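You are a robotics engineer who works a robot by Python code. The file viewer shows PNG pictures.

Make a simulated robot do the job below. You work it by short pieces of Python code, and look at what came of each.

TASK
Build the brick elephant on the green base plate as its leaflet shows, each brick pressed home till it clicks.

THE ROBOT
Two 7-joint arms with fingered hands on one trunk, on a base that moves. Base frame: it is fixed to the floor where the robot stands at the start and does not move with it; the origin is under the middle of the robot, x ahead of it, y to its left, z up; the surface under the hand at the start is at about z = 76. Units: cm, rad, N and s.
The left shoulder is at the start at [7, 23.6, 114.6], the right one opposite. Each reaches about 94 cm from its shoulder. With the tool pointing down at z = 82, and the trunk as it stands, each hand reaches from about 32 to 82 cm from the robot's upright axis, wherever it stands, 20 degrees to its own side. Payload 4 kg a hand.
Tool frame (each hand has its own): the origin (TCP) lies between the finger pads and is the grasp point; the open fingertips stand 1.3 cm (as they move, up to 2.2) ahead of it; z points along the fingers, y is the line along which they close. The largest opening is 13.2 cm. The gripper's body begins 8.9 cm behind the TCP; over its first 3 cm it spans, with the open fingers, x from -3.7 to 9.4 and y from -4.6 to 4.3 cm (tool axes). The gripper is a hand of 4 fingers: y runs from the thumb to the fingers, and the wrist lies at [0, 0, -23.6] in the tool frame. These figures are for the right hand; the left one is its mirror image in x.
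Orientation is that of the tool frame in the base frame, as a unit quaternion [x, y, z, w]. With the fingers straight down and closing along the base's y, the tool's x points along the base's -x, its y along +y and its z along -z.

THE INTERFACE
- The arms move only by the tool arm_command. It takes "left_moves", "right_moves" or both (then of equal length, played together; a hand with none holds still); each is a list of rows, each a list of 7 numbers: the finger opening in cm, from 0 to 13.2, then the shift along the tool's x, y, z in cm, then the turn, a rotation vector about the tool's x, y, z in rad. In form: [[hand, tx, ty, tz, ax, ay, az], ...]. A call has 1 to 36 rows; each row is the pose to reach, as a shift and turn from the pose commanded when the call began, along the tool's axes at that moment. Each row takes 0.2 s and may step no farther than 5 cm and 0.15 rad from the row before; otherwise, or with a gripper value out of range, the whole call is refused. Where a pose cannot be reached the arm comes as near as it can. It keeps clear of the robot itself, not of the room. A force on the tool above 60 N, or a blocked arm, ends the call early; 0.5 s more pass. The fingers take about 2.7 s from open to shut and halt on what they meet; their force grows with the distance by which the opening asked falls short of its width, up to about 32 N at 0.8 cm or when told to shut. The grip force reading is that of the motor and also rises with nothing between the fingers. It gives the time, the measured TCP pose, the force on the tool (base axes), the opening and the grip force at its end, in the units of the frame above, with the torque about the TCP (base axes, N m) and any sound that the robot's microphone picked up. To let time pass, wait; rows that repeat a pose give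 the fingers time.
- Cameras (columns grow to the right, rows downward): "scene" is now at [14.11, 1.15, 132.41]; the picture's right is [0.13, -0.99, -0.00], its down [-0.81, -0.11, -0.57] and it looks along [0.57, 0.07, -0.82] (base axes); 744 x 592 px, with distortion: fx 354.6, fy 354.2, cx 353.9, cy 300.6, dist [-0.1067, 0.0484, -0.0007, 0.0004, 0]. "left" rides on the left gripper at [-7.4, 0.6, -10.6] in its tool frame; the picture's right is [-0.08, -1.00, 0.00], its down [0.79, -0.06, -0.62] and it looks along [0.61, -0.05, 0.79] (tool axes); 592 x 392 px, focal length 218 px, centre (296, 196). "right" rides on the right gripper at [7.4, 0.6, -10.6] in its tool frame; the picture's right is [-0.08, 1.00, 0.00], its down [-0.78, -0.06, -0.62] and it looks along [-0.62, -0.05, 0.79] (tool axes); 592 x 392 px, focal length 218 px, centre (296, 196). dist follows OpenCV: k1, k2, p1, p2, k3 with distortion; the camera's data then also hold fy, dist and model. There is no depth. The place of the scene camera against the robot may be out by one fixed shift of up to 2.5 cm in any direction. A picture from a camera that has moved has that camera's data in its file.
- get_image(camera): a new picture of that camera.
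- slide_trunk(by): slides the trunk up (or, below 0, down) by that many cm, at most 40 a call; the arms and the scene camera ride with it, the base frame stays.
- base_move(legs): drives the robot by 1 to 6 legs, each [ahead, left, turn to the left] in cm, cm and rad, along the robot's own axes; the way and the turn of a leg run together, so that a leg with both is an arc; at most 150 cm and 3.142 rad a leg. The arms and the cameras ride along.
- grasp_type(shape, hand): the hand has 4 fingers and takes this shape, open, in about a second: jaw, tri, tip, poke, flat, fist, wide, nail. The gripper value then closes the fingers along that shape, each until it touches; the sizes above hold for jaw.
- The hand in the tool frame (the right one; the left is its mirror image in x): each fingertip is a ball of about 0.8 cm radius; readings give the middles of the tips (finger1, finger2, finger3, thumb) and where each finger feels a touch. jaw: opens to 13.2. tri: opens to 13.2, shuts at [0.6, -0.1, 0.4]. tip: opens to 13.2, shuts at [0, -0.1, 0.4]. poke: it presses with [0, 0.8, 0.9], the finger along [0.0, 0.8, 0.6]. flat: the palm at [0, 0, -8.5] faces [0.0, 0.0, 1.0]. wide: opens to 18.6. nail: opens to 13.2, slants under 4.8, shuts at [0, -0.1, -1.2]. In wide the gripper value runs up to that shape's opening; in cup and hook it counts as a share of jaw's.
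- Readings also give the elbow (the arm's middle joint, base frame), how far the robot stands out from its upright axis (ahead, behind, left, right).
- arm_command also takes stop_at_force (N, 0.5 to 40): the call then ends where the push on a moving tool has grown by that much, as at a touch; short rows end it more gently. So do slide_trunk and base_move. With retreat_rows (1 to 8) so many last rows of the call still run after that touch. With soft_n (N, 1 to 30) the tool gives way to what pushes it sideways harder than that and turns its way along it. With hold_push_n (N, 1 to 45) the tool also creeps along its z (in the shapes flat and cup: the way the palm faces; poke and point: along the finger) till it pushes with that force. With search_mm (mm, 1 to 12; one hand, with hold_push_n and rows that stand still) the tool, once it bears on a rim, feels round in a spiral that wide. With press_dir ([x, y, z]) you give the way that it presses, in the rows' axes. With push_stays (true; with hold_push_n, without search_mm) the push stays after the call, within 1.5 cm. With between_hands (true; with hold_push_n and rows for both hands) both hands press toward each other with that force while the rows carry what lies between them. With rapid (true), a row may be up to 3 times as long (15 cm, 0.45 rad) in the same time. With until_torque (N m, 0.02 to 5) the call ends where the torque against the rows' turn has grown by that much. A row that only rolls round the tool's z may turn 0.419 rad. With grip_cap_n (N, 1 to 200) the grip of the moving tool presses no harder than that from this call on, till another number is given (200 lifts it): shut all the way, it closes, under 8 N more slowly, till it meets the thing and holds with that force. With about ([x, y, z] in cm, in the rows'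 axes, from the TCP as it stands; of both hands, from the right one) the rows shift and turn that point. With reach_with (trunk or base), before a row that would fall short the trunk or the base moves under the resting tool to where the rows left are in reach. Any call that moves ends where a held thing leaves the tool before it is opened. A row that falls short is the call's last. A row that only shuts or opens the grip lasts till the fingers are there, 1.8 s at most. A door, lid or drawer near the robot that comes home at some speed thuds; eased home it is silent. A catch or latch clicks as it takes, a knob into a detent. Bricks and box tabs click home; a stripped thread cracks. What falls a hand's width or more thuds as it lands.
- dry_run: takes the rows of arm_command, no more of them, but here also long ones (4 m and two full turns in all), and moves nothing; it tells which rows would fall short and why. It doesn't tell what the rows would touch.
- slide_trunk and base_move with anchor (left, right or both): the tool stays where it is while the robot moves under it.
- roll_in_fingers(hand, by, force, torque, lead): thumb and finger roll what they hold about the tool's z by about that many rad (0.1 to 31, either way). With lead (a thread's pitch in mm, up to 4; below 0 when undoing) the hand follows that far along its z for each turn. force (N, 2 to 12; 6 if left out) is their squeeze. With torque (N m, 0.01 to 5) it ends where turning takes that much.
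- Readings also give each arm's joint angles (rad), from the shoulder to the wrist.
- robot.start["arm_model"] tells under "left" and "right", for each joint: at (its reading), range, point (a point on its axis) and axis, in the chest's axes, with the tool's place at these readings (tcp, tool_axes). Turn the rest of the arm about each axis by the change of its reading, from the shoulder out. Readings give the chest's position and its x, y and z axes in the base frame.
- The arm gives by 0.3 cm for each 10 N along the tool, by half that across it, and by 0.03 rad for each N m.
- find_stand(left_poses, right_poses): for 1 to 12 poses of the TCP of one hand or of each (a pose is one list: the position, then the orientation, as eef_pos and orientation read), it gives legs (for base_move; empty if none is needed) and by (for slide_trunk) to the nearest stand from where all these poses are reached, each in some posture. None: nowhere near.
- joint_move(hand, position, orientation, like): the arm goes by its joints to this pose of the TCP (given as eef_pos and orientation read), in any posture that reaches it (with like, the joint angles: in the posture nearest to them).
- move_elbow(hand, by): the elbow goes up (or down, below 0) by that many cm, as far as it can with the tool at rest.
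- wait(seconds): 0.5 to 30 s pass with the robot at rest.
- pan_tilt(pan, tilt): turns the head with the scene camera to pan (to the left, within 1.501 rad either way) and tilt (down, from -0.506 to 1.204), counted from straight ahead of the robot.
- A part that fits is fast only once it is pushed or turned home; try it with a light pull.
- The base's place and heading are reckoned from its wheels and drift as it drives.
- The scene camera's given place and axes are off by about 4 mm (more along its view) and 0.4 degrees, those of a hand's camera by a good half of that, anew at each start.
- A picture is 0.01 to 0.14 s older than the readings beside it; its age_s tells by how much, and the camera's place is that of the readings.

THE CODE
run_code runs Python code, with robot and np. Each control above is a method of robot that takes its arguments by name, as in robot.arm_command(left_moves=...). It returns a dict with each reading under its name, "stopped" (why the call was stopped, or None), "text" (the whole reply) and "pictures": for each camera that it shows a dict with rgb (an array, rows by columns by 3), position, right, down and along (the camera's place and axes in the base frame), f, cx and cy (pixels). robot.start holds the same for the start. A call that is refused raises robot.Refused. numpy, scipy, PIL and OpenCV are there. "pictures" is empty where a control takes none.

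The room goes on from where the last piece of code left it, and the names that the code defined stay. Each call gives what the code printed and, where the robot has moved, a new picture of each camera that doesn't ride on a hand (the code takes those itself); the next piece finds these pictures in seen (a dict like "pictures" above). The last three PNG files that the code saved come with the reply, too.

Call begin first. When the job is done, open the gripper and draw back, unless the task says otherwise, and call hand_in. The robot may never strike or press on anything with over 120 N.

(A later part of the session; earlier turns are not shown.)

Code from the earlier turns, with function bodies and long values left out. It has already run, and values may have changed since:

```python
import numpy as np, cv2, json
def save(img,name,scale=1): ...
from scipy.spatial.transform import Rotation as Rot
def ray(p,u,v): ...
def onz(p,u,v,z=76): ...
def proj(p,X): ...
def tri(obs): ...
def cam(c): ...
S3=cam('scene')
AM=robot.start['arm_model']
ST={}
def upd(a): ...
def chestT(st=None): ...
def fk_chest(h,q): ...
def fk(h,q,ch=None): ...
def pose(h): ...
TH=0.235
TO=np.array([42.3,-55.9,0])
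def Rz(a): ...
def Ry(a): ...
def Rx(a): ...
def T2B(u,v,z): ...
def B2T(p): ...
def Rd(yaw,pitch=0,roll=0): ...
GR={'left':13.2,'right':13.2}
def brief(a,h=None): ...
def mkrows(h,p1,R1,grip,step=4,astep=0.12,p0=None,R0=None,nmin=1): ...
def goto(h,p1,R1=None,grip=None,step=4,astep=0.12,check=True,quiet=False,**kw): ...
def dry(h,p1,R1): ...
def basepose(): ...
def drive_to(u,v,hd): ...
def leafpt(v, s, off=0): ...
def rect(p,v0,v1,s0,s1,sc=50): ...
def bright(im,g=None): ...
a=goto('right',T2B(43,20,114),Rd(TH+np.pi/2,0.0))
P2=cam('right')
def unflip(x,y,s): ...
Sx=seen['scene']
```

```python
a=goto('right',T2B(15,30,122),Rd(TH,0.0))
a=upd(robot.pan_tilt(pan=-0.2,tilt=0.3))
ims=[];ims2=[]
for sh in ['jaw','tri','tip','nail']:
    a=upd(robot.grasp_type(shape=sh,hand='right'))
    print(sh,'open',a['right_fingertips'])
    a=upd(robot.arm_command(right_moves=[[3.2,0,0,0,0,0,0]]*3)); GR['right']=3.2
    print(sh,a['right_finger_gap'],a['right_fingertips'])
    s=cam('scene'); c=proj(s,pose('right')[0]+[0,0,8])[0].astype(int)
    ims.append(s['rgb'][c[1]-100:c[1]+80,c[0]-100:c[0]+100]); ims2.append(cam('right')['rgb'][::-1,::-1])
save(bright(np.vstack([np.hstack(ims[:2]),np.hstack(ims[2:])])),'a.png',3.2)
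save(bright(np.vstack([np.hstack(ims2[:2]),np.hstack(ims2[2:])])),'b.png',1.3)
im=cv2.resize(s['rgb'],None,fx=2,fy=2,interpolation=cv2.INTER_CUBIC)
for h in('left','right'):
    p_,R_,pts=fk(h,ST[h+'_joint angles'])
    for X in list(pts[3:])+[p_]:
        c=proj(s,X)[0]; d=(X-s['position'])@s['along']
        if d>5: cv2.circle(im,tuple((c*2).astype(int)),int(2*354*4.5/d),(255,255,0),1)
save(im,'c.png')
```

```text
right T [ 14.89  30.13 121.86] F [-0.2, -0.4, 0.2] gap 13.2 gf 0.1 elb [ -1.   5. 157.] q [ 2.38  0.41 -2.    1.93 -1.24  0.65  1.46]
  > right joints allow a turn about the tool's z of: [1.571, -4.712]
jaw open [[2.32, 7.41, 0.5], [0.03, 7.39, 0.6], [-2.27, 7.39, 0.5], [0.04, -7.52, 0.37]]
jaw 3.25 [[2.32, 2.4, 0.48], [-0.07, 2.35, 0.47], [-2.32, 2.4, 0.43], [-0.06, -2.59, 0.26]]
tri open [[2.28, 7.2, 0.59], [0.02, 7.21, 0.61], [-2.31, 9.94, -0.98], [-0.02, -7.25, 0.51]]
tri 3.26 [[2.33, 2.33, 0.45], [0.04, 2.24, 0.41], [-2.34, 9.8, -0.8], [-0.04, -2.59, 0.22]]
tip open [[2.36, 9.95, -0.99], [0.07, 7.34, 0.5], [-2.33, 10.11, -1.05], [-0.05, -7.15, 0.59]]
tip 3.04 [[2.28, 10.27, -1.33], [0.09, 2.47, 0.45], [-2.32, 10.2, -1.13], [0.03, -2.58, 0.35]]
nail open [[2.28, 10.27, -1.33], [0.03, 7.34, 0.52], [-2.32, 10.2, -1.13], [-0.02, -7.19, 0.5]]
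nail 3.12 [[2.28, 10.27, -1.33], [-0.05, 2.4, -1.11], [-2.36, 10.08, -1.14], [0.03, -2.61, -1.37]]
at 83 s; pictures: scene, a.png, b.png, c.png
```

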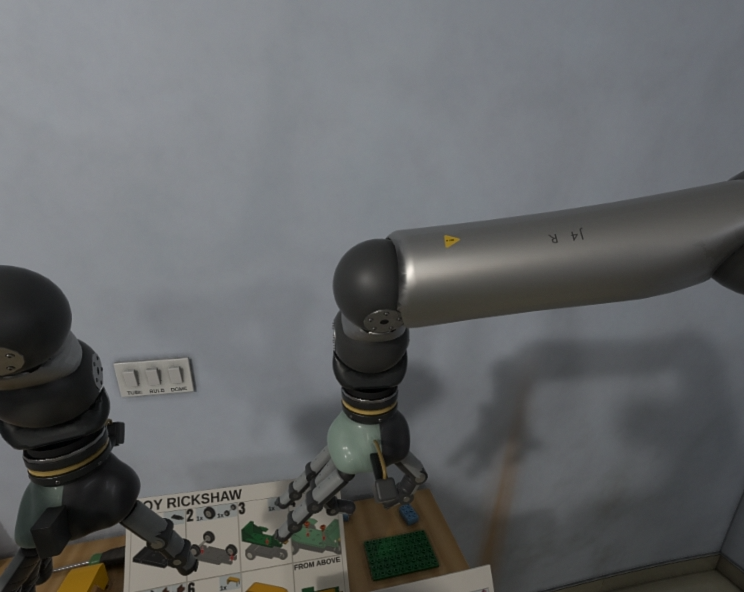

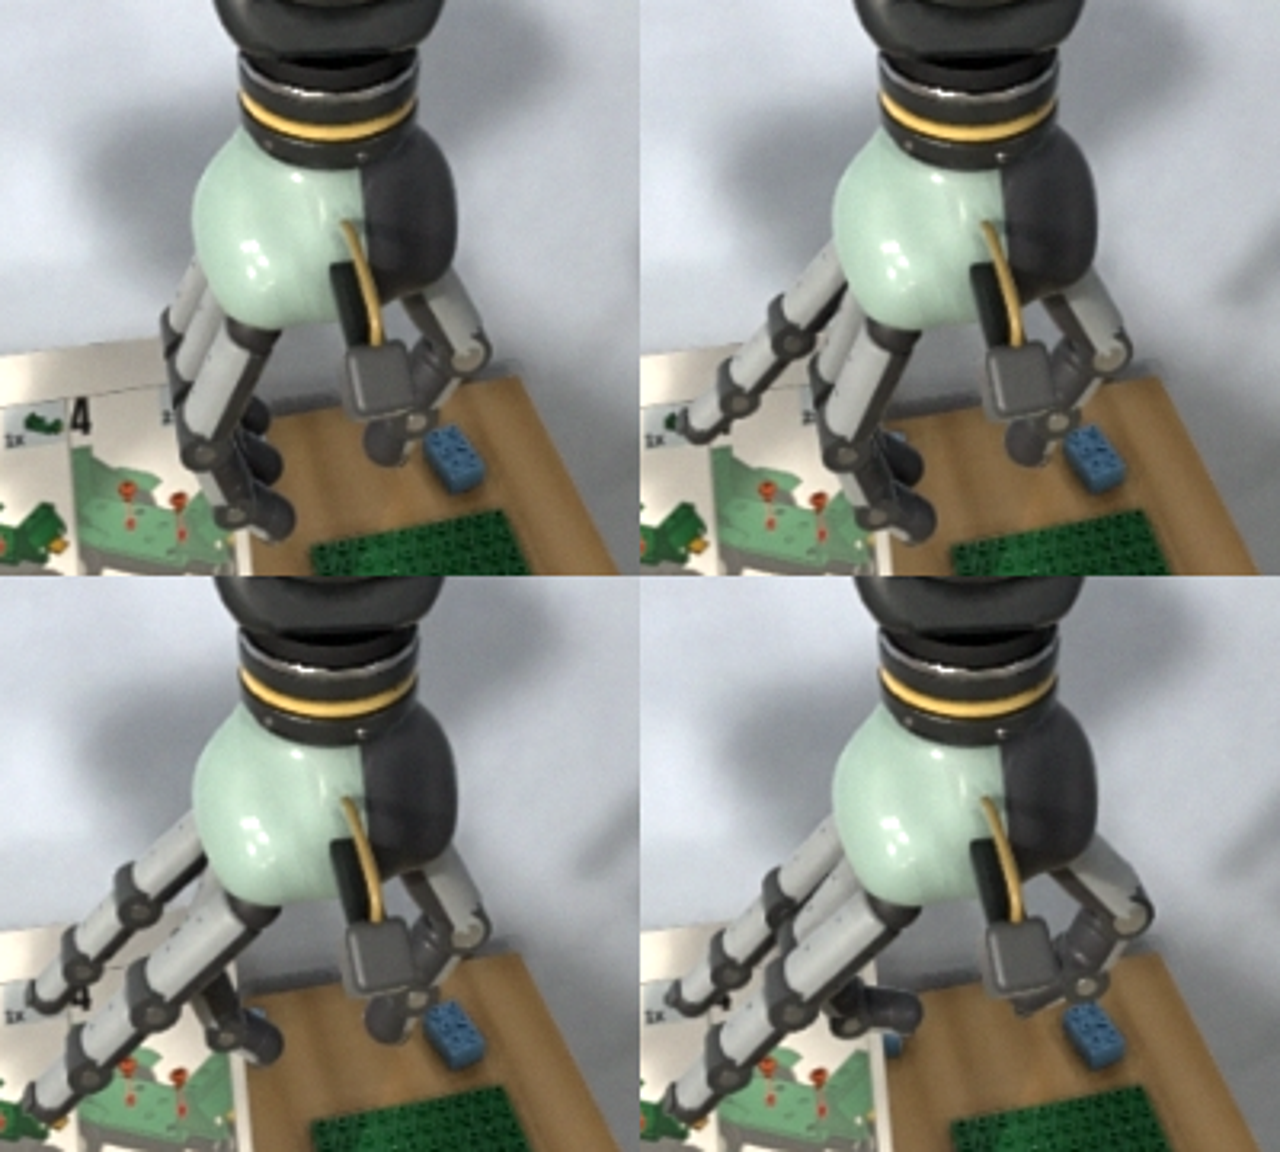

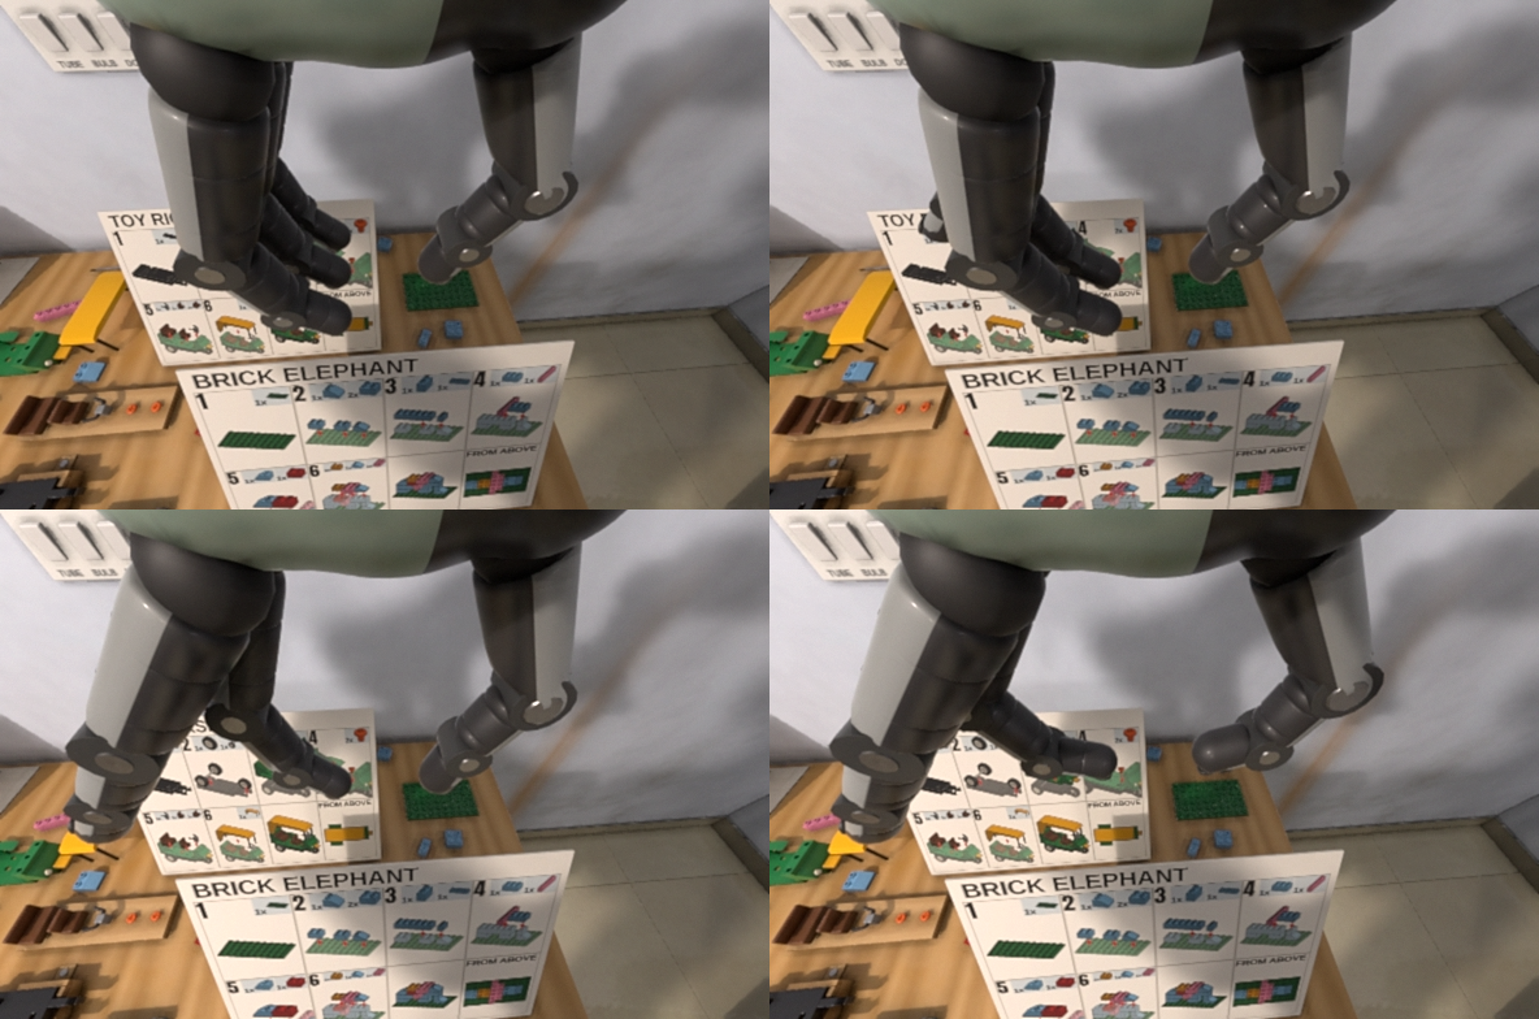

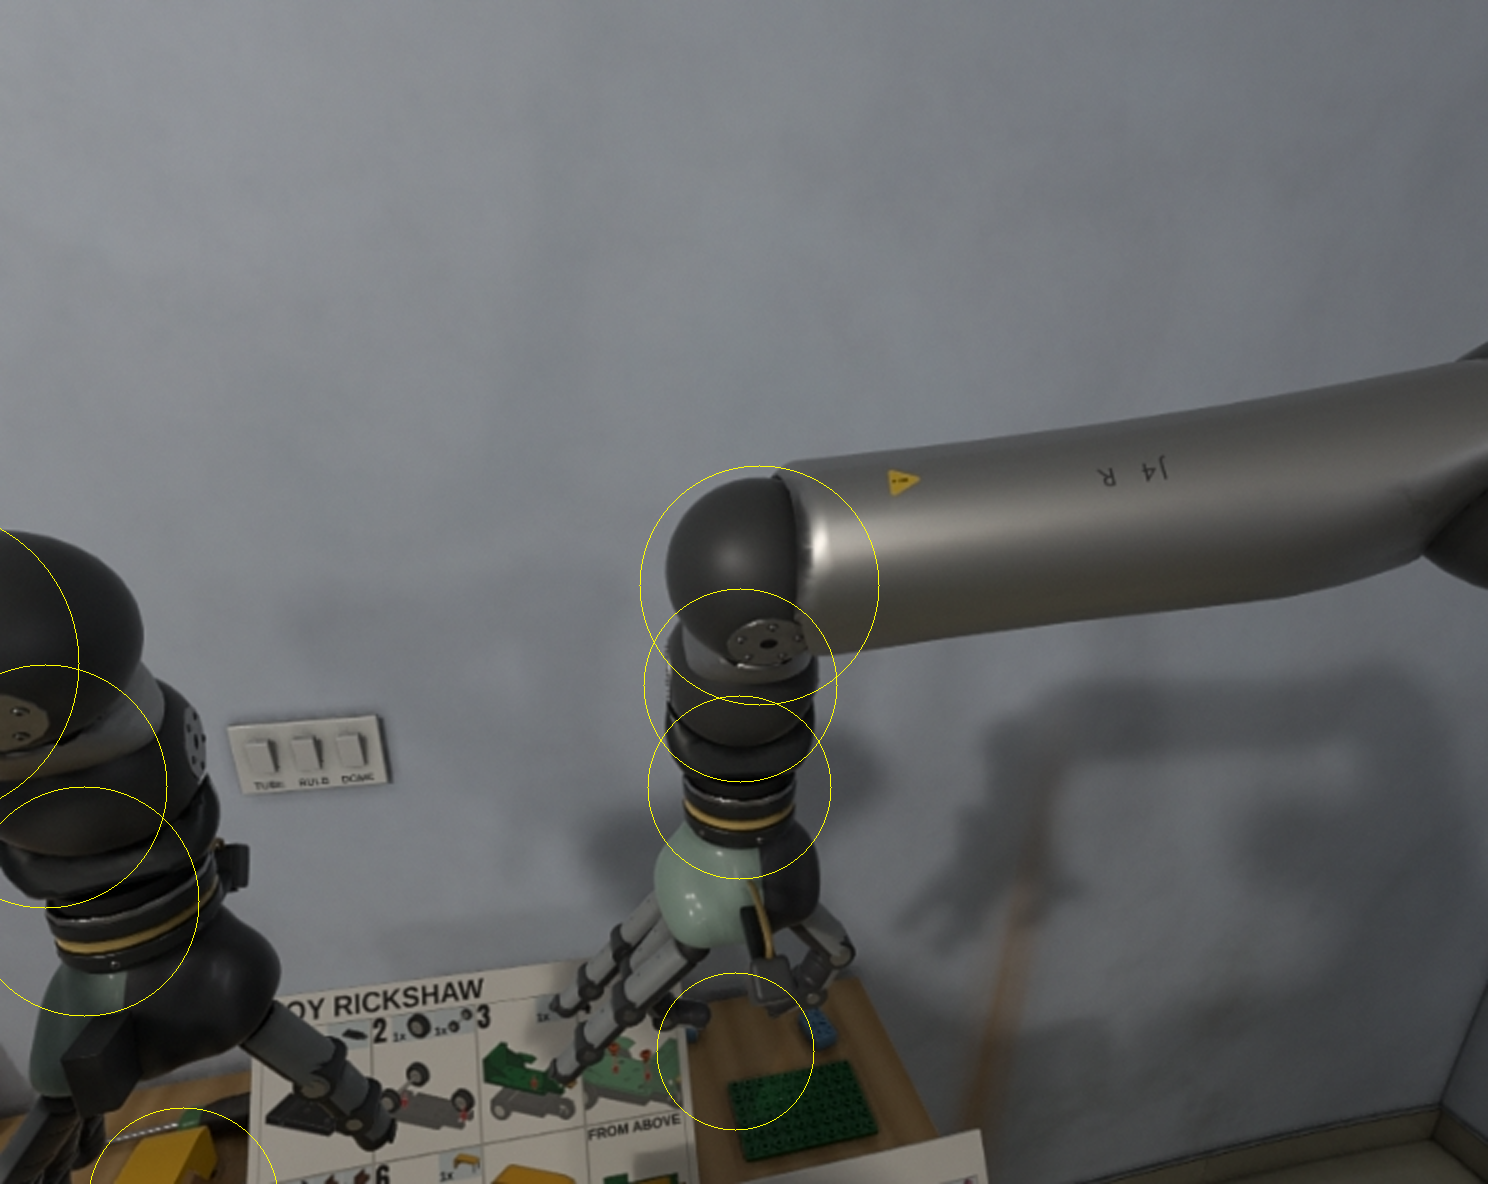

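```python
a=upd(robot.grasp_type(shape='tip',hand='right')); GR['right']=13.2
SH={'right':'tip','left':'jaw'}
def d_tri2(P,tri_):
    # signed-ish distance of 2D pts to convex polygon (0 inside)
    d=np.full(len(P),1e9); inside=np.ones(len(P),bool)
    n=len(tri_)
    for i in range(n):
        A=np.array(tri_[i]);B=np.array(tri_[(i+1)%n]);e=B-A
        t=np.clip((P-A)@e/(e@e),0,1); d=np.minimum(d,np.linalg.norm(P-A-t[:,None]*e,axis=1))
        inside&=(e[0]*(P[:,1]-A[1])-e[1]*(P[:,0]-A[0]))>=0
    return np.where(inside,-d,d)
def d_prism(X,poly,v0,v1):
    a=d_tri2(X[:,[0,2]],poly); b=np.maximum(v0-X[:,1],X[:,1]-v1)
    return np.where((a<0)&(b<0),np.maximum(a,b),np.hypot(np.maximum(a,0),np.maximum(b,0)))
def d_box(X,lo,hi):
    q=np.maximum(np.array(lo)-X,X-np.array(hi)); return np.linalg.norm(np.maximum(q,0),axis=1)+np.minimum(q.max(1),0)
OB={'wall':lambda X:60.3-X[:,0],
    'switch':lambda X:d_box(X,[58,57,114],[62,82,126]),
    'rickcard':lambda X:d_prism(X,[(27.2,76),(28,76),(42.5,103.1),(41.8,103.4)],29.1,71.2),
    'rickgus':lambda X:d_prism(X,[(27.4,76),(46,76),(39.5,98)],34,66),
    'elcard':lambda X:d_prism(X,[(3,76),(4.4,76),(18.2,103),(17.4,103.3)],8,51.3),
    'elgus':lambda X:d_prism(X,[(3.5,76),(21.3,76),(15,98)],13,46)}
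def handspheres(h,gap,shape):
    sx=1 if h=='right' else -1; g=gap/2+0.85; S=[]
    def finger(x,y,sgn,zt=0.45):
        kn=np.array([x,sgn*max(abs(y)*0.5+3.4,abs(y)-2.5),-4.3]); b=np.array([x,sgn*3.3,-9]); t=np.array([x,y,zt])
        for s in(0,.33,.66): S.append((*(t+(kn-t)*s),0.95))
        for s in(0,.5): S.append((*(kn+(b-kn)*s),1.2))
    finger(0,-g,-1); finger(0,g,1)
    for x in(2.3,-2.3):
        spare= shape in('tip','nail') or (shape=='tri' and x<0)
        if spare: finger(sx*x,10.2,1,-1.1)
        else: finger(sx*x,g,1)
    S+= [(0,0,-11.5,4.7),(sx*7.6,0.6,-11,2.0),(sx*5,0.6,-12,1.5),(0,0,-16,3.3),(0,0,-19,3.6)]
    return np.array(S)
def spheres(h,q,ch=None,gap=None,shape=None):
    p,R,pts=fk(h,q,ch); S=handspheres(h,GR[h] if gap is None else gap,shape or SH[h])
    X=[S[:,:3]@R.T+p]; r=[S[:,3]]; nm=['hand']*len(S)
    for n_,A,B,ra,rb,k in[('wrist',pts[5],pts[4],3.9,3.9,3),('fore',pts[4],pts[3],3.9,5.5,10),('upper',pts[3],pts[1],5.8,6.5,8)]:
        s=np.linspace(0,1,k); X.append(A+(B-A)*s[:,None]); r.append(ra+(rb-ra)*s); nm+=[n_]*k
    X=np.vstack(X); return (X-TO)@Rz(TH),np.concatenate(r),nm
def clear(h,q,ch=None,gap=None,shape=None,n=2):
    X,r,nm=spheres(h,q,ch,gap,shape); out=[]
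    for k,f in OB.items():
        d=f(X)-r; i=np.argmin(d); out.append((round(float(d[i]),1),k,nm[i]))
    return sorted(out)[:n]
def ik(h,p,R,q0,ch=None,it=80):
    Rc,pc=ch or chestT(); pl=Rc.T@(np.array(p)-pc); Rl=Rc.T@R; q=np.array(q0,float); rg=np.array(AM[h]['range'])
    for k in range(it):
        p_,R_,pts,axs=fk_chest(h,q)
        e=np.r_[(pl-p_)/30,Rot.from_matrix(Rl@R_.T).as_rotvec()]
        if np.linalg.norm(e)<3e-4: break
        J=np.vstack([np.cross(axs,p_-pts).T/30,axs.T]); w=np.ones(7)
        for _ in range(3):
            Jw=J*w; dq=w*(Jw.T@np.linalg.solve(Jw@Jw.T+2e-3*np.eye(6),e))
            bad=((q+dq<rg[:,0]+.02)&(dq<0))|((q+dq>rg[:,1]-.02)&(dq>0))
            if not (bad&(w>0)).any(): break
            w[bad]=0
        m=np.abs(dq).max(); q=np.clip(q+dq*min(1,0.2/max(m,1e-9)),rg[:,0]+.01,rg[:,1]-.01)
    return q,float(np.linalg.norm(e[:3])*30),float(np.linalg.norm(e[3:]))
def chest_at(u,v,hd,z): return Rz(TH+hd),T2B(u,v,z)+Rz(TH+hd)@[0.45,0,0]
q0=ST['right_joint angles']
for bu,bv,bz in[(-22,40,115),(-22,40,125),(-22,55,115),(-22,55,125),(-22,28,120)]:
    print('stand',bu,bv,bz); ch=chest_at(bu,bv,0,bz)
    for nm,(u,v,z,yaw,shp) in dict(tail=(40.2,22.2,78.5,1.57,'tip'),trunk=(40.2,11,78.5,1.57,'tip'),hi=(40.2,16,110,1.57,'tip'),b22b=(53.9,27.5,77.6,1.57,'jaw'),org=(52,36,77.6,1.2,'jaw'),pk=(53,47,77.6,1.57,'jaw'),pkhi=(53,47,108,1.57,'jaw')).items():
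        q,e1,e2=ik('right',T2B(u,v,z),Rd(TH+yaw),q0,ch)
        print('  ',nm,q,round(e1,2),round(e2,3),clear('right',q,ch,5,shp),B2T(fk('right',q,ch)[2][3]).round(0))
print('leg',B2T(onz(Sx,426,483,0)))
```

```text
stand -22 40 115
   tail [ 1.93  0.24 -2.49  1.38 -0.8   0.49 -0.4 ] 0.0 0.0 [(3.0, 'rickcard', 'wrist'), (7.1, 'rickgus', 'hand')] [ 18.  10. 125.]
   trunk [ 1.92  0.46 -2.49  1.36 -0.88  0.46 -0.66] 0.0 0.0 [(8.4, 'elgus', 'hand'), (11.3, 'elcard', 'fore')] [ 16.   3. 124.]
   hi [ 2.39  0.22 -2.51  1.14 -1.36  1.   -0.94] 0.0 0.0 [(13.4, 'elcard', 'hand'), (13.6, 'rickcard', 'hand')] [ 10.  11. 138.]
   b22b [ 1.65  0.03 -2.27  0.7  -1.03  0.53 -0.75] 3.4 0.108 [(0.6, 'rickcard', 'wrist'), (3.7, 'rickgus', 'hand')] [ 20.  18. 116.]
   org [ 1.62 -0.13 -2.3   0.57 -1.05  0.61 -0.32] 2.9 0.101 [(-1.3, 'rickgus', 'hand'), (-0.6, 'rickcard', 'wrist')] [ 19.  23. 115.]
   pk [ 1.65  0.09 -1.95  1.12 -1.    0.13 -0.47] 9.53 0.281 [(-6.0, 'rickgus', 'hand'), (-3.1, 'rickcard', 'wrist')] [ 20.  16. 117.]
   pkhi [ 1.99  0.29 -1.71  1.22 -1.25  0.36 -0.52] 11.65 0.423 [(-0.8, 'rickcard', 'hand'), (5.1, 'rickgus', 'hand')] [ 16.  10. 129.]
stand -22 40 125
   tail [ 1.7   0.21 -2.48  1.22 -0.75  0.39 -0.45] 0.0 0.0 [(3.0, 'rickcard', 'wrist'), (7.1, 'rickgus', 'hand')] [ 19.  11. 127.]
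   trunk [ 1.68  0.43 -2.45  1.21 -0.8   0.37 -0.69] 0.0 0.0 [(8.4, 'elgus', 'hand'), (13.0, 'elcard', 'fore')] [ 17.   4. 126.]
   hi [ 2.33  0.31 -2.54  1.38 -1.04  0.82 -0.63] 0.0 0.0 [(13.4, 'elcard', 'hand'), (13.6, 'rickcard', 'hand')] [ 11.   7. 146.]
   b22b [ 1.54  0.1  -2.28  0.82 -0.85  0.36 -0.65] 5.39 0.153 [(0.4, 'rickcard', 'wrist'), (4.0, 'rickgus', 'hand')] [ 20.  15. 122.]
   org [ 1.53 -0.04 -2.34  0.74 -0.81  0.45 -0.17] 4.8 0.149 [(-2.4, 'rickgus', 'hand'), (-1.3, 'rickcard', 'wrist')] [ 20.  20. 121.]
   pk [ 1.5   0.11 -1.98  1.11 -0.88  0.   -0.51] 11.12 0.307 [(-6.7, 'rickgus', 'hand'), (-3.7, 'rickcard', 'hand')] [ 20.  15. 121.]
   pkhi [ 1.83  0.28 -1.67  1.24 -1.24  0.2  -0.54] 10.99 0.376 [(0.6, 'rickcard', 'hand'), (6.5, 'rickgus', 'hand')] [ 18.  10. 133.]
stand -22 55 115
   tail [ 1.9   0.54 -2.45  1.32 -0.94  0.44 -0.77] 0.0 0.0 [(2.9, 'rickcard', 'wrist'), (7.1, 'rickgus', 'hand')] [ 15.  15. 123.]
   trunk [ 1.86  0.67 -2.46  1.14 -1.    0.49 -1.06] 0.0 0.0 [(8.4, 'elgus', 'hand'), (9.2, 'elcard', 'fore')] [ 13.  11. 121.]
   hi [ 2.23  0.91 -2.05  1.47 -1.26  0.37 -0.97] 7.12 0.395 [(8.9, 'rickcard', 'hand'), (13.3, 'wall', 'hand')] [  5.   6. 128.]
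   b22b [ 1.62  0.18 -2.33  0.55 -1.07  0.62 -1.03] 2.43 0.081 [(1.3, 'rickcard', 'fore'), (2.9, 'wall', 'hand')] [ 20.  27. 115.]
   org [ 1.62  0.05 -2.35  0.56 -1.08  0.65 -0.52] 1.48 0.05 [(-0.7, 'rickgus', 'hand'), (1.0, 'rickcard', 'fore')] [ 20.  32. 115.]
   pk [ 1.64 -0.06 -2.27  0.63 -1.06  0.55 -0.72] 3.19 0.101 [(-1.1, 'rickgus', 'hand'), (-0.2, 'rickcard', 'wrist')] [ 20.  36. 115.]
   pkhi [ 2.13  0.17 -2.1   0.96 -1.3   0.67 -0.76] 6.33 0.23 [(1.8, 'rickcard', 'hand'), (6.9, 'wall', 'hand')] [ 15.  28. 132.]
stand -22 55 125
   tail [ 1.68  0.49 -2.46  1.18 -0.8   0.39 -0.77] 0.0 0.0 [(3.0, 'rickcard', 'wrist'), (7.1, 'rickgus', 'hand')] [ 17.  17. 126.]
   trunk [ 1.63  0.61 -2.45  0.99 -0.84  0.47 -1.03] 0.0 0.0 [(8.4, 'elgus', 'hand'), (11.5, 'elcard', 'fore')] [ 15.  13. 124.]
   hi [ 2.26  0.53 -2.52  1.18 -1.3   0.74 -1.11] 0.0 0.0 [(13.4, 'elcard', 'hand'), (13.6, 'rickcard', 'hand')] [ 10.  15. 143.]
   b22b [ 1.51  0.25 -2.33  0.68 -0.86  0.47 -0.89] 4.07 0.12 [(0.1, 'rickcard', 'wrist'), (2.8, 'rickgus', 'hand')] [ 19.  25. 121.]
   org [ 1.46  0.06 -2.35  0.53 -0.92  0.55 -0.46] 2.48 0.077 [(-1.6, 'rickgus', 'hand'), (0.3, 'rickcard', 'wrist')] [ 19.  32. 119.]
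   pk [ 1.56 -0.02 -2.41  0.78 -0.78  0.46 -0.52] 4.9 0.137 [(-2.3, 'rickgus', 'hand'), (-1.0, 'rickcard', 'wrist')] [ 20.  34. 122.]
   pkhi [ 1.96 -0.04 -2.27  0.68 -1.27  0.77 -0.82] 3.4 0.127 [(4.4, 'rickcard', 'hand'), (4.5, 'wall', 'hand')] [ 18.  35. 136.]
stand -22 28 120
   tail [ 1.81 -0.05 -2.54  1.19 -0.68  0.54 -0.18] 0.0 0.0 [(3.0, 'rickcard', 'wrist'), (7.1, 'rickgus', 'hand')] [ 19.   8. 126.]
   trunk [ 1.83  0.2  -2.51  1.31 -0.74  0.45 -0.39] 0.0 0.0 [(8.4, 'elgus', 'hand'), (13.0, 'elcard', 'fore')] [ 19.  -1. 126.]
   hi [ 2.38  0.06 -2.52  1.28 -0.96  1.01 -0.43] 0.0 0.0 [(13.4, 'elcard', 'hand'), (13.6, 'rickcard', 'hand')] [ 11.   4. 144.]
   b22b [ 1.62 -0.02 -2.37  0.79 -0.73  0.54 -0.47] 6.2 0.207 [(5.0, 'wall', 'hand'), (5.8, 'rickcard', 'wrist')] [ 20.   7. 120.]
   org [ 1.59  0.07 -2.03  1.12 -0.89  0.11 -0.07] 9.66 0.29 [(-1.3, 'rickcard', 'hand'), (-0.9, 'rickgus', 'hand')] [ 20.   5. 120.]
   pk [ 2.19  0.41 -1.9   1.92 -1.24  0.25 -0.06] 43.43 0.223 [(6.7, 'elcard', 'hand'), (9.8, 'rickcard', 'hand')] [ 12.  -7. 139.]
   pkhi [ 2.21  0.41 -1.81  1.85 -1.24  0.2  -0.08] 29.63 0.411 [(8.8, 'rickcard', 'hand'), (11.7, 'elcard', 'hand')] [ 12.  -7. 139.]
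leg [3.99 4.45 0.  ]
at 84 s; pictures: scene
```

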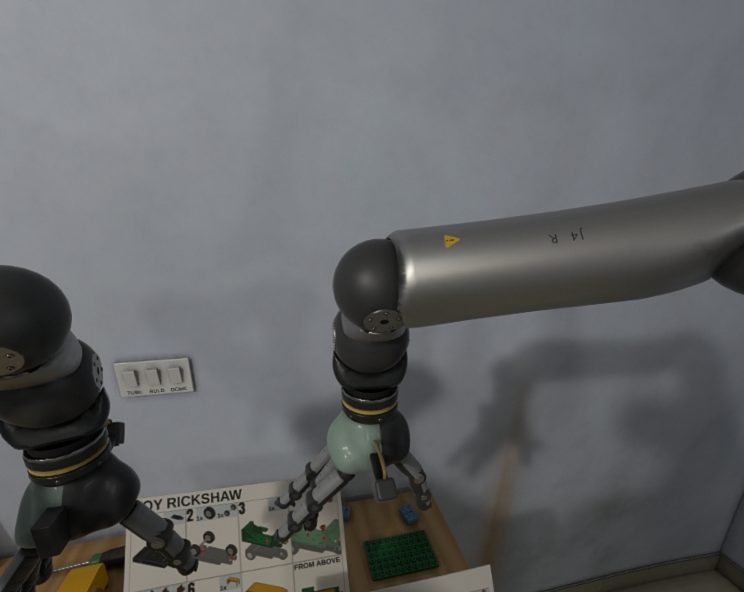

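```python
a=goto('left',T2B(13,58,124),Rd(TH,-0.35)); La=cam('left')
a=goto('left',T2B(5,80,124),Rd(TH+0.6,-0.35)); Lb=cam('left')
save(bright(La['rgb']),'a.png',2); save(bright(Lb['rgb']),'b.png',2)
print(basepose(),ST['chest position'])
```

```text
left T [ 12.81  57.85 124.26] F [-0.5, -0.3, 0.0] gap 13.18 gf 0.1 elb [ -2.  75. 158.] q [ 2.4   0.41 -2.22  1.7  -1.48  1.02 -2.17]
  > left joints allow a turn about the tool's z of: [1.047, -5.061]
left T [  7.95  72.07 123.83] F [0.4, 0.2, -1.1] gap 13.19 gf 0.1 elb [-11.  86. 157.] q [ 2.7   0.74 -2.57  1.9  -1.45  0.98 -2.05]
  > left hand out of reach, approached as far as the arm can: row 4 (row 4: joint 3, 5 at its end (1 is at the shoulder); short by 0.6 cm and 0.017 rad)
  > left joints allow a turn about the tool's z of: [0.873, -5.061]
[  2.07 -24.92   0.24] [2.32, -24.44, 134.27]
at 87 s; pictures: scene, a.png, b.png
```

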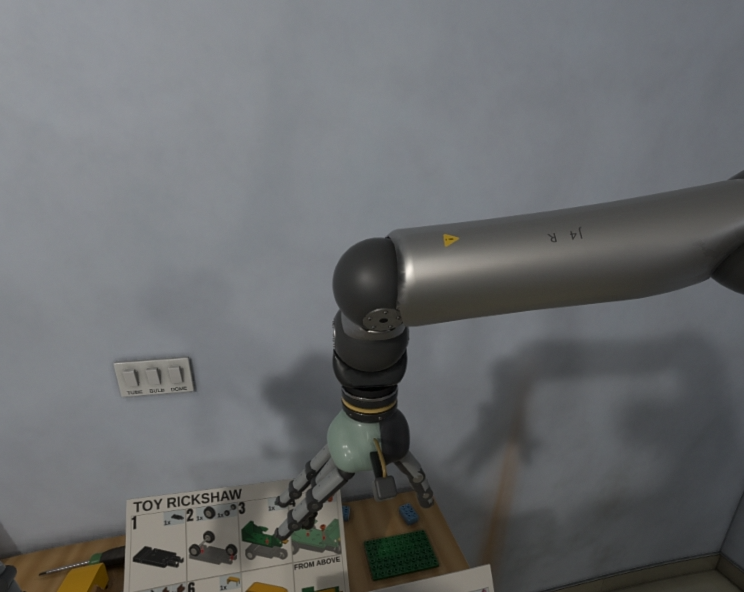

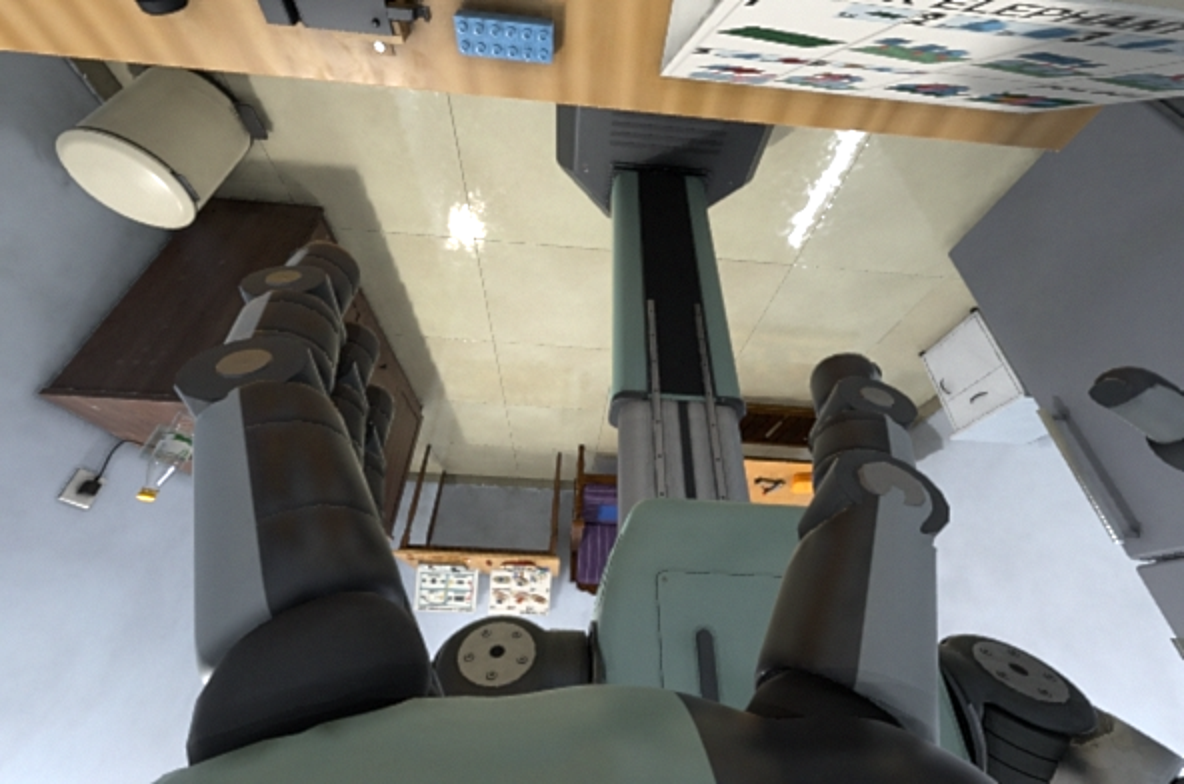

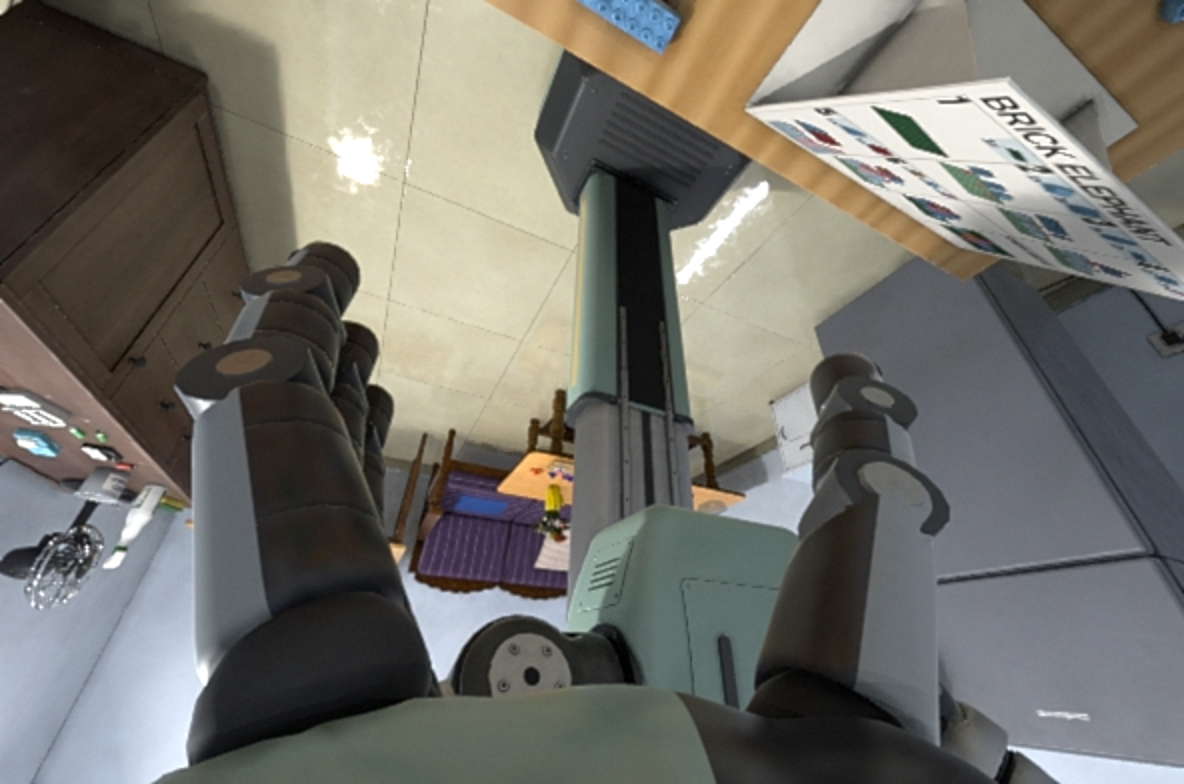

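```python
def rob(X):
    b=basepose(); return Rz(-b[2])@(X-[b[0],b[1],0])
for n,a_,b_ in [('rail top L',(650,300),(623,308)),('rail top R',(697,303),(662,323)),('col base',(638,171),(614,177)),('chest screw',(665,579),(689,586)),('chest bottom',(643,501),(655,507)),('slot',(704,632),(724,637)),('base corner',(559,160),(535,135))]:
    X,e=tri([(La,a_[0]/2,a_[1]/2),(Lb,b_[0]/2,b_[1]/2)]); print(n,rob(X),e)
print('bin',B2T(onz(La,265/2,135/2,0)),'dresser',B2T(onz(La,322/2,208/2,0)),B2T(onz(Lb,207/2,76/2,0)),'fridge',B2T(onz(La,948/2,253/2,0)))
```

```text
rail top L [-4.93  4.92 72.49] [[-0.0, 0.1], [-0.0, -0.1]]
rail top R [-5.13 -4.23 72.35] [[0.0, 0.3], [0.0, -0.3]]
col base [-6.73  5.68 27.13] [[-0.0, -0.1], [-0.0, 0.1]]
chest screw [ 13.55   9.19 124.78] [[-0.0, -0.2], [-0.0, 0.2]]
chest bottom [ 10.38  10.38 116.61] [[-0.0, -0.2], [-0.0, 0.2]]
slot [ 14.12   6.23 128.89] [[-0.0, -0.4], [0.0, 0.4]]
base corner [-11.33  26.01  17.19] [[-0.1, -0.3], [-0.0, 0.4]]
bin [-54.   154.48   0.  ] dresser [-78.17 148.47   0.  ] [-77.62 147.64   0.  ] fridge [-75.48 -76.52   0.  ]
at 87 s; pictures: none, as the robot has not moved
```

```python
for bu,bv,bz in[(-12,42,122),(-12,42,130),(-12,58,122)]:
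    print('stand',bu,bv,bz); ch=chest_at(bu,bv,0,bz)
    for nm,(u,v,z,yaw,shp) in dict(tail=(40.2,22.2,78.5,1.57,'tip'),trunk=(40.2,11,78.5,1.57,'tip'),hi=(40.2,16,110,1.57,'tip'),b22a=(30,14.7,77.6,1.57,'tip'),b22b=(53.9,27.5,77.6,1.57,'jaw'),org=(52,36,77.6,1.2,'jaw'),pk=(53,47,77.6,1.57,'jaw'),pkhi=(53,47,108,1.57,'jaw')).items():
        q,e1,e2=ik('right',T2B(u,v,z),Rd(TH+yaw),q0,ch)
        print('  ',nm,q,round(e1,2),round(e2,3),clear('right',q,ch,5,shp),B2T(fk('right',q,ch)[2][3]).round(0))
a=goto('left',T2B(10,72,130),Rd(TH+0.3,0.25))
a=goto('right',T2B(16,22,126),Rd(TH+np.pi/2,0.0))
a=drive_to(-13,42,0); brief(a)
a=upd(robot.slide_trunk(by=-9)); brief(a)
a=upd(robot.pan_tilt(pan=-0.3,tilt=0.85))
for h in('left','right'): print(clear(h,ST[h+'_joint angles']))
```

```text
stand -12 42 122
   tail [ 1.86  0.42 -2.47  1.73 -0.77  0.16 -0.32] 0.0 0.0 [(3.0, 'rickcard', 'wrist'), (7.1, 'rickgus', 'hand')] [ 27.   6. 129.]
   trunk [ 1.86  0.69 -2.47  1.7  -0.85  0.14 -0.61] 0.0 0.0 [(8.4, 'elgus', 'hand'), (13.8, 'wall', 'hand')] [ 23.  -2. 128.]
   hi [ 2.55  0.55 -2.46  1.8  -1.14  0.72 -0.54] 0.0 0.0 [(13.4, 'elcard', 'hand'), (13.6, 'rickcard', 'hand')] [ 14.   2. 146.]
   b22a [ 1.88  0.76 -2.49  2.06 -0.85 -0.1  -0.42] 0.0 0.0 [(-1.6, 'elgus', 'hand'), (8.0, 'elcard', 'wrist')] [ 21.  -4. 128.]
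   b22b [ 1.68  0.08 -2.51  1.02 -0.76  0.55 -0.45] 0.0 0.0 [(0.1, 'wall', 'hand'), (4.5, 'rickcard', 'fore')] [ 30.  18. 124.]
   org [ 1.7  -0.08 -2.54  1.02 -0.72  0.57  0.1 ] 0.0 0.0 [(0.9, 'rickgus', 'hand'), (2.4, 'wall', 'hand')] [ 30.  23. 124.]
   pk [ 1.47 -0.25 -2.15  0.58 -1.15  0.41 -0.61] 2.7 0.016 [(0.6, 'rickgus', 'hand'), (2.8, 'wall', 'hand')] [ 28.  30. 117.]
   pkhi [ 2.13 -0.29 -2.38  0.82 -1.14  1.03 -0.43] 1.01 0.039 [(1.9, 'wall', 'hand'), (6.6, 'rickcard', 'hand')] [ 24.  30. 138.]
stand -12 42 130
   tail [ 1.66  0.39 -2.45  1.57 -0.73  0.08 -0.39] 0.0 0.0 [(3.0, 'rickcard', 'wrist'), (7.1, 'rickgus', 'hand')] [ 28.   7. 131.]
   trunk [ 1.65  0.65 -2.43  1.55 -0.76  0.08 -0.66] 0.0 0.0 [(8.4, 'elgus', 'hand'), (13.8, 'wall', 'hand')] [ 24.  -1. 130.]
   hi [ 2.41  0.59 -2.47  1.86 -1.04  0.54 -0.47] 0.0 0.0 [(13.4, 'elcard', 'hand'), (13.6, 'rickcard', 'hand')] [ 17.   1. 151.]
   b22a [ 1.67  0.69 -2.51  1.9  -0.71 -0.17 -0.48] 0.0 0.0 [(-1.6, 'elgus', 'hand'), (8.0, 'elcard', 'wrist')] [ 23.  -2. 130.]
   b22b [ 1.47  0.01 -2.52  0.76 -0.74  0.54 -0.53] 0.0 0.0 [(0.1, 'wall', 'hand'), (4.6, 'rickcard', 'fore')] [ 29.  20. 124.]
   org [ 1.45 -0.13 -2.5   0.74 -0.77  0.53 -0.04] 0.0 0.0 [(0.9, 'rickgus', 'hand'), (2.4, 'wall', 'hand')] [ 29.  25. 124.]
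   pk [ 1.4  -0.06 -2.12  0.87 -0.89  0.18 -0.51] 4.03 0.154 [(-0.5, 'rickgus', 'hand'), (1.4, 'rickcard', 'wrist')] [ 29.  23. 123.]
   pkhi [ 2.04 -0.33 -2.53  0.85 -0.86  1.03 -0.22] 0.0 0.0 [(1.0, 'wall', 'hand'), (6.5, 'switch', 'hand')] [ 25.  31. 142.]
stand -12 58 122
   tail [ 1.84  0.81 -2.42  1.65 -0.91  0.14 -0.76] 0.0 0.0 [(3.0, 'rickcard', 'wrist'), (7.1, 'rickgus', 'hand')] [ 20.  11. 127.]
   trunk [ 1.82  0.97 -2.42  1.47 -0.95  0.2  -1.07] 0.0 0.0 [(8.4, 'elgus', 'hand'), (12.7, 'elcard', 'fore')] [ 16.   7. 125.]
   hi [ 2.32  1.25 -2.05  1.89 -1.25  0.25 -0.88] 6.77 0.468 [(6.9, 'rickcard', 'hand'), (12.7, 'wall', 'hand')] [  6.   2. 130.]
   b22a [ 1.9   1.2  -2.44  1.88 -0.99 -0.05 -0.96] 0.0 0.0 [(-1.6, 'elgus', 'hand'), (7.8, 'elcard', 'fore')] [ 10.   3. 124.]
   b22b [ 1.68  0.36 -2.49  1.02 -0.81  0.51 -0.76] 0.0 0.0 [(0.1, 'wall', 'hand'), (4.8, 'rickcard', 'fore')] [ 28.  24. 123.]
   org [ 1.7   0.29 -2.43  1.16 -0.84  0.42 -0.23] 0.0 0.0 [(0.9, 'rickgus', 'hand'), (2.4, 'wall', 'hand')] [ 29.  27. 124.]
   pk [ 1.68  0.02 -2.49  1.03 -0.77  0.53 -0.4 ] 0.0 0.0 [(1.0, 'wall', 'hand'), (2.3, 'rickgus', 'hand')] [ 30.  35. 124.]
   pkhi [ 2.25  0.01 -2.51  1.15 -0.99  0.98 -0.48] 0.0 0.0 [(1.0, 'wall', 'hand'), (6.5, 'switch', 'hand')] [ 24.  36. 142.]
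left T [  9.9   71.91 130.1 ] F [0.7, 0.5, 0.6] gap 13.19 gf 0.1 elb [-19.  90. 157.] q [ 2.97  0.9  -2.36  2.22 -1.45  0.6  -1.79]
  > left joints allow a turn about the tool's z of: [1.222, -4.712]
right T [ 15.93  21.97 126.03] F [0.2, 0.6, 0.2] gap 13.14 gf 0.1 elb [ -6.   2. 160.] q [ 2.59  0.51 -2.24  1.91 -1.22  0.78 -0.32]
  > right joints allow a turn about the tool's z of: [3.316, -2.793]
base T [-12.62  42.33   0.  ] 0.0 None
left T [ 28.87  74.4  130.23] F [0.0, -0.2, -0.6] gap 13.19 gf 0.1 elb [  0.  92. 157.] q [ 2.97  0.91 -2.35  2.22 -1.45  0.6  -1.79]
right T [ 34.86  24.26 126.05] F [0.0, 0.1, -0.6] gap 13.14 gf 0.1 elb [ 12.   4. 160.] q [ 2.59  0.51 -2.24  1.91 -1.21  0.78 -0.31]
left T [ 29.05  74.21 121.15] F [0.1, 0.2, 0.4] gap 13.19 gf 0.0 elb [  0.  92. 148.] q [ 2.97  0.91 -2.35  2.22 -1.45  0.6  -1.79]
right T [ 35.    24.25 117.09] F [0.9, -0.1, 0.0] gap 13.14 gf 0.0 elb [ 12.   4. 151.] q [ 2.59  0.51 -2.24  1.91 -1.21  0.78 -0.31]
[(19.7, 'rickcard', 'hand'), (23.5, 'rickgus', 'hand')]
[(13.3, 'rickcard', 'hand'), (15.4, 'elcard', 'hand')]
at 98 s; pictures: scene
```

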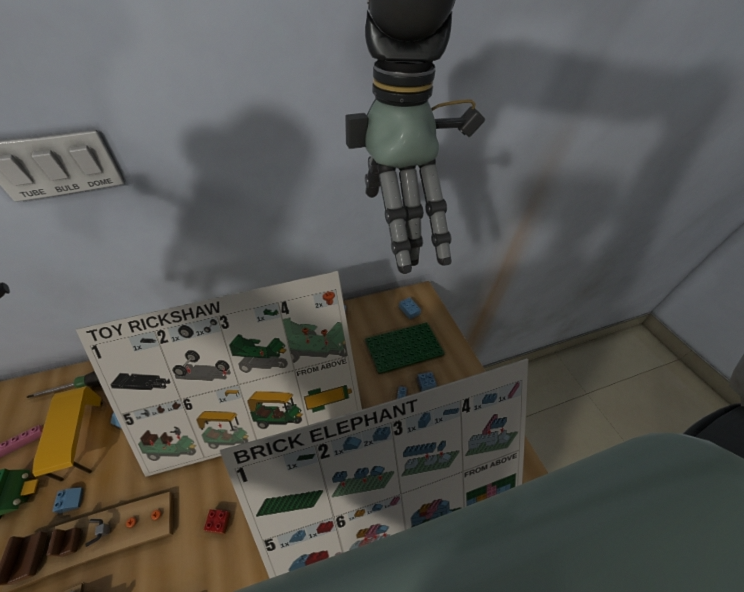

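```python
_hs=handspheres
def handspheres(h,gap,shape):
    sx=1 if h=='right' else -1
    return np.vstack([_hs(h,gap,shape),[[-4.6*sx,0,-11.5,1.9],[-4.6*sx,0,-13,1.9]]])
def pathclear(h,p1,R1,gap=None,q=None,p0=None,R0=None):
    if p0 is None: p0,R0=pose(h)
    q=ST[h+'_joint angles'] if q is None else q
    rv=Rot.from_matrix(R0.T@R1).as_rotvec(); n=max(2,int(np.linalg.norm(p1-p0)/1.5),int(np.linalg.norm(rv)/0.08))
    worst=(99,);we=0
    for i in range(1,n+1):
        q,e1,e2=ik(h,p0+(p1-p0)*i/n,R0@Rot.from_rotvec(rv*i/n).as_matrix(),q,it=25); we=max(we,e1,e2*30)
        c=clear(h,q,gap=gap,n=1)[0]
        if c[0]<worst[0]: worst=c+(round(i/n,2),)
    return worst,round(we,2),q
def mv(u,v,z,yaw=None,pitch=0,roll=0,h='right',grip=None,margin=1.5,R=None,**kw):
    p1=T2B(u,v,z); R1=R if R is not None else (pose(h)[1] if yaw is None else Rd(TH+yaw,pitch,roll))
    w,we,q=pathclear(h,p1,R1,gap=max(GR[h],grip or 0))
    if w[0]<margin: raise RuntimeError(f'clearance {w} ik {we}')
    if we>0.5: print('ik warning',we,q)
    a=goto(h,p1,R1,grip=grip,quiet=True,**kw)
    p,Rr=pose(h); err=np.linalg.norm(p-p1); ae=np.linalg.norm(Rot.from_matrix(Rr.T@R1).as_rotvec())
    if not kw.get('silent'): print('at',B2T(p),'err %.2f %.3f'%(err,ae),'F',a[h+'_contact_force'],'gap',a[h+'_finger_gap'],'gf',a[h+'_gripper_force'],'clr',w[:3],'q',np.round(a[h+'_joint angles'],2))
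    extra(a)
    if a['stopped'] or err>0.6 or ae>0.04: raise RuntimeError('move fell short: '+str(a['stopped']))
    return a
def extra(a):
    for ln in a['text'].split('\n'):
        if not ln.startswith(('time','left_','right_','trunk travel','robot x','stands out','chest','head pan','right joints allow','left joints allow')): print('  >',ln)
def show(p,name,s=2.5,box=None,g=None):
    im=p['rgb'][::-1,::-1]
    if box: im=im[box[1]:box[3],box[0]:box[2]]
    save(bright(im,g),name,s)
H=np.pi/2
mv(40,16,112,H,grip=8)
mv(40,14,93,H,-0.3)
C=[cam('right')]; show(C[0],'a.png')
mv(40,14,84,H,0)
C.append(cam('right')); show(C[1],'b.png')
```

```text
at [ 40.24  15.89 112.08] err 0.27 0.005 F [0.0, -0.8, 0.2] gap 9.2 gf 7.1 clr (11.9, 'wall', 'hand') q [ 2.48  0.6  -2.38  1.77 -1.23  0.65 -0.58]
at [39.79 14.09 92.94] err 0.24 0.005 F [-0.6, -0.6, -0.4] gap 8.08 gf 0.0 clr (5.2, 'rickcard', 'hand') q [ 2.05  0.47 -2.37  1.8  -1.22  0.18 -0.39]
at [40.04 13.88 84.05] err 0.14 0.004 F [-0.3, -0.3, -0.3] gap 8.08 gf 0.1 clr (5.7, 'rickcard', 'hand') q [ 1.78  0.74 -2.2   1.7  -1.07  0.08 -0.64]
at 102 s; pictures: scene, a.png, b.png
```

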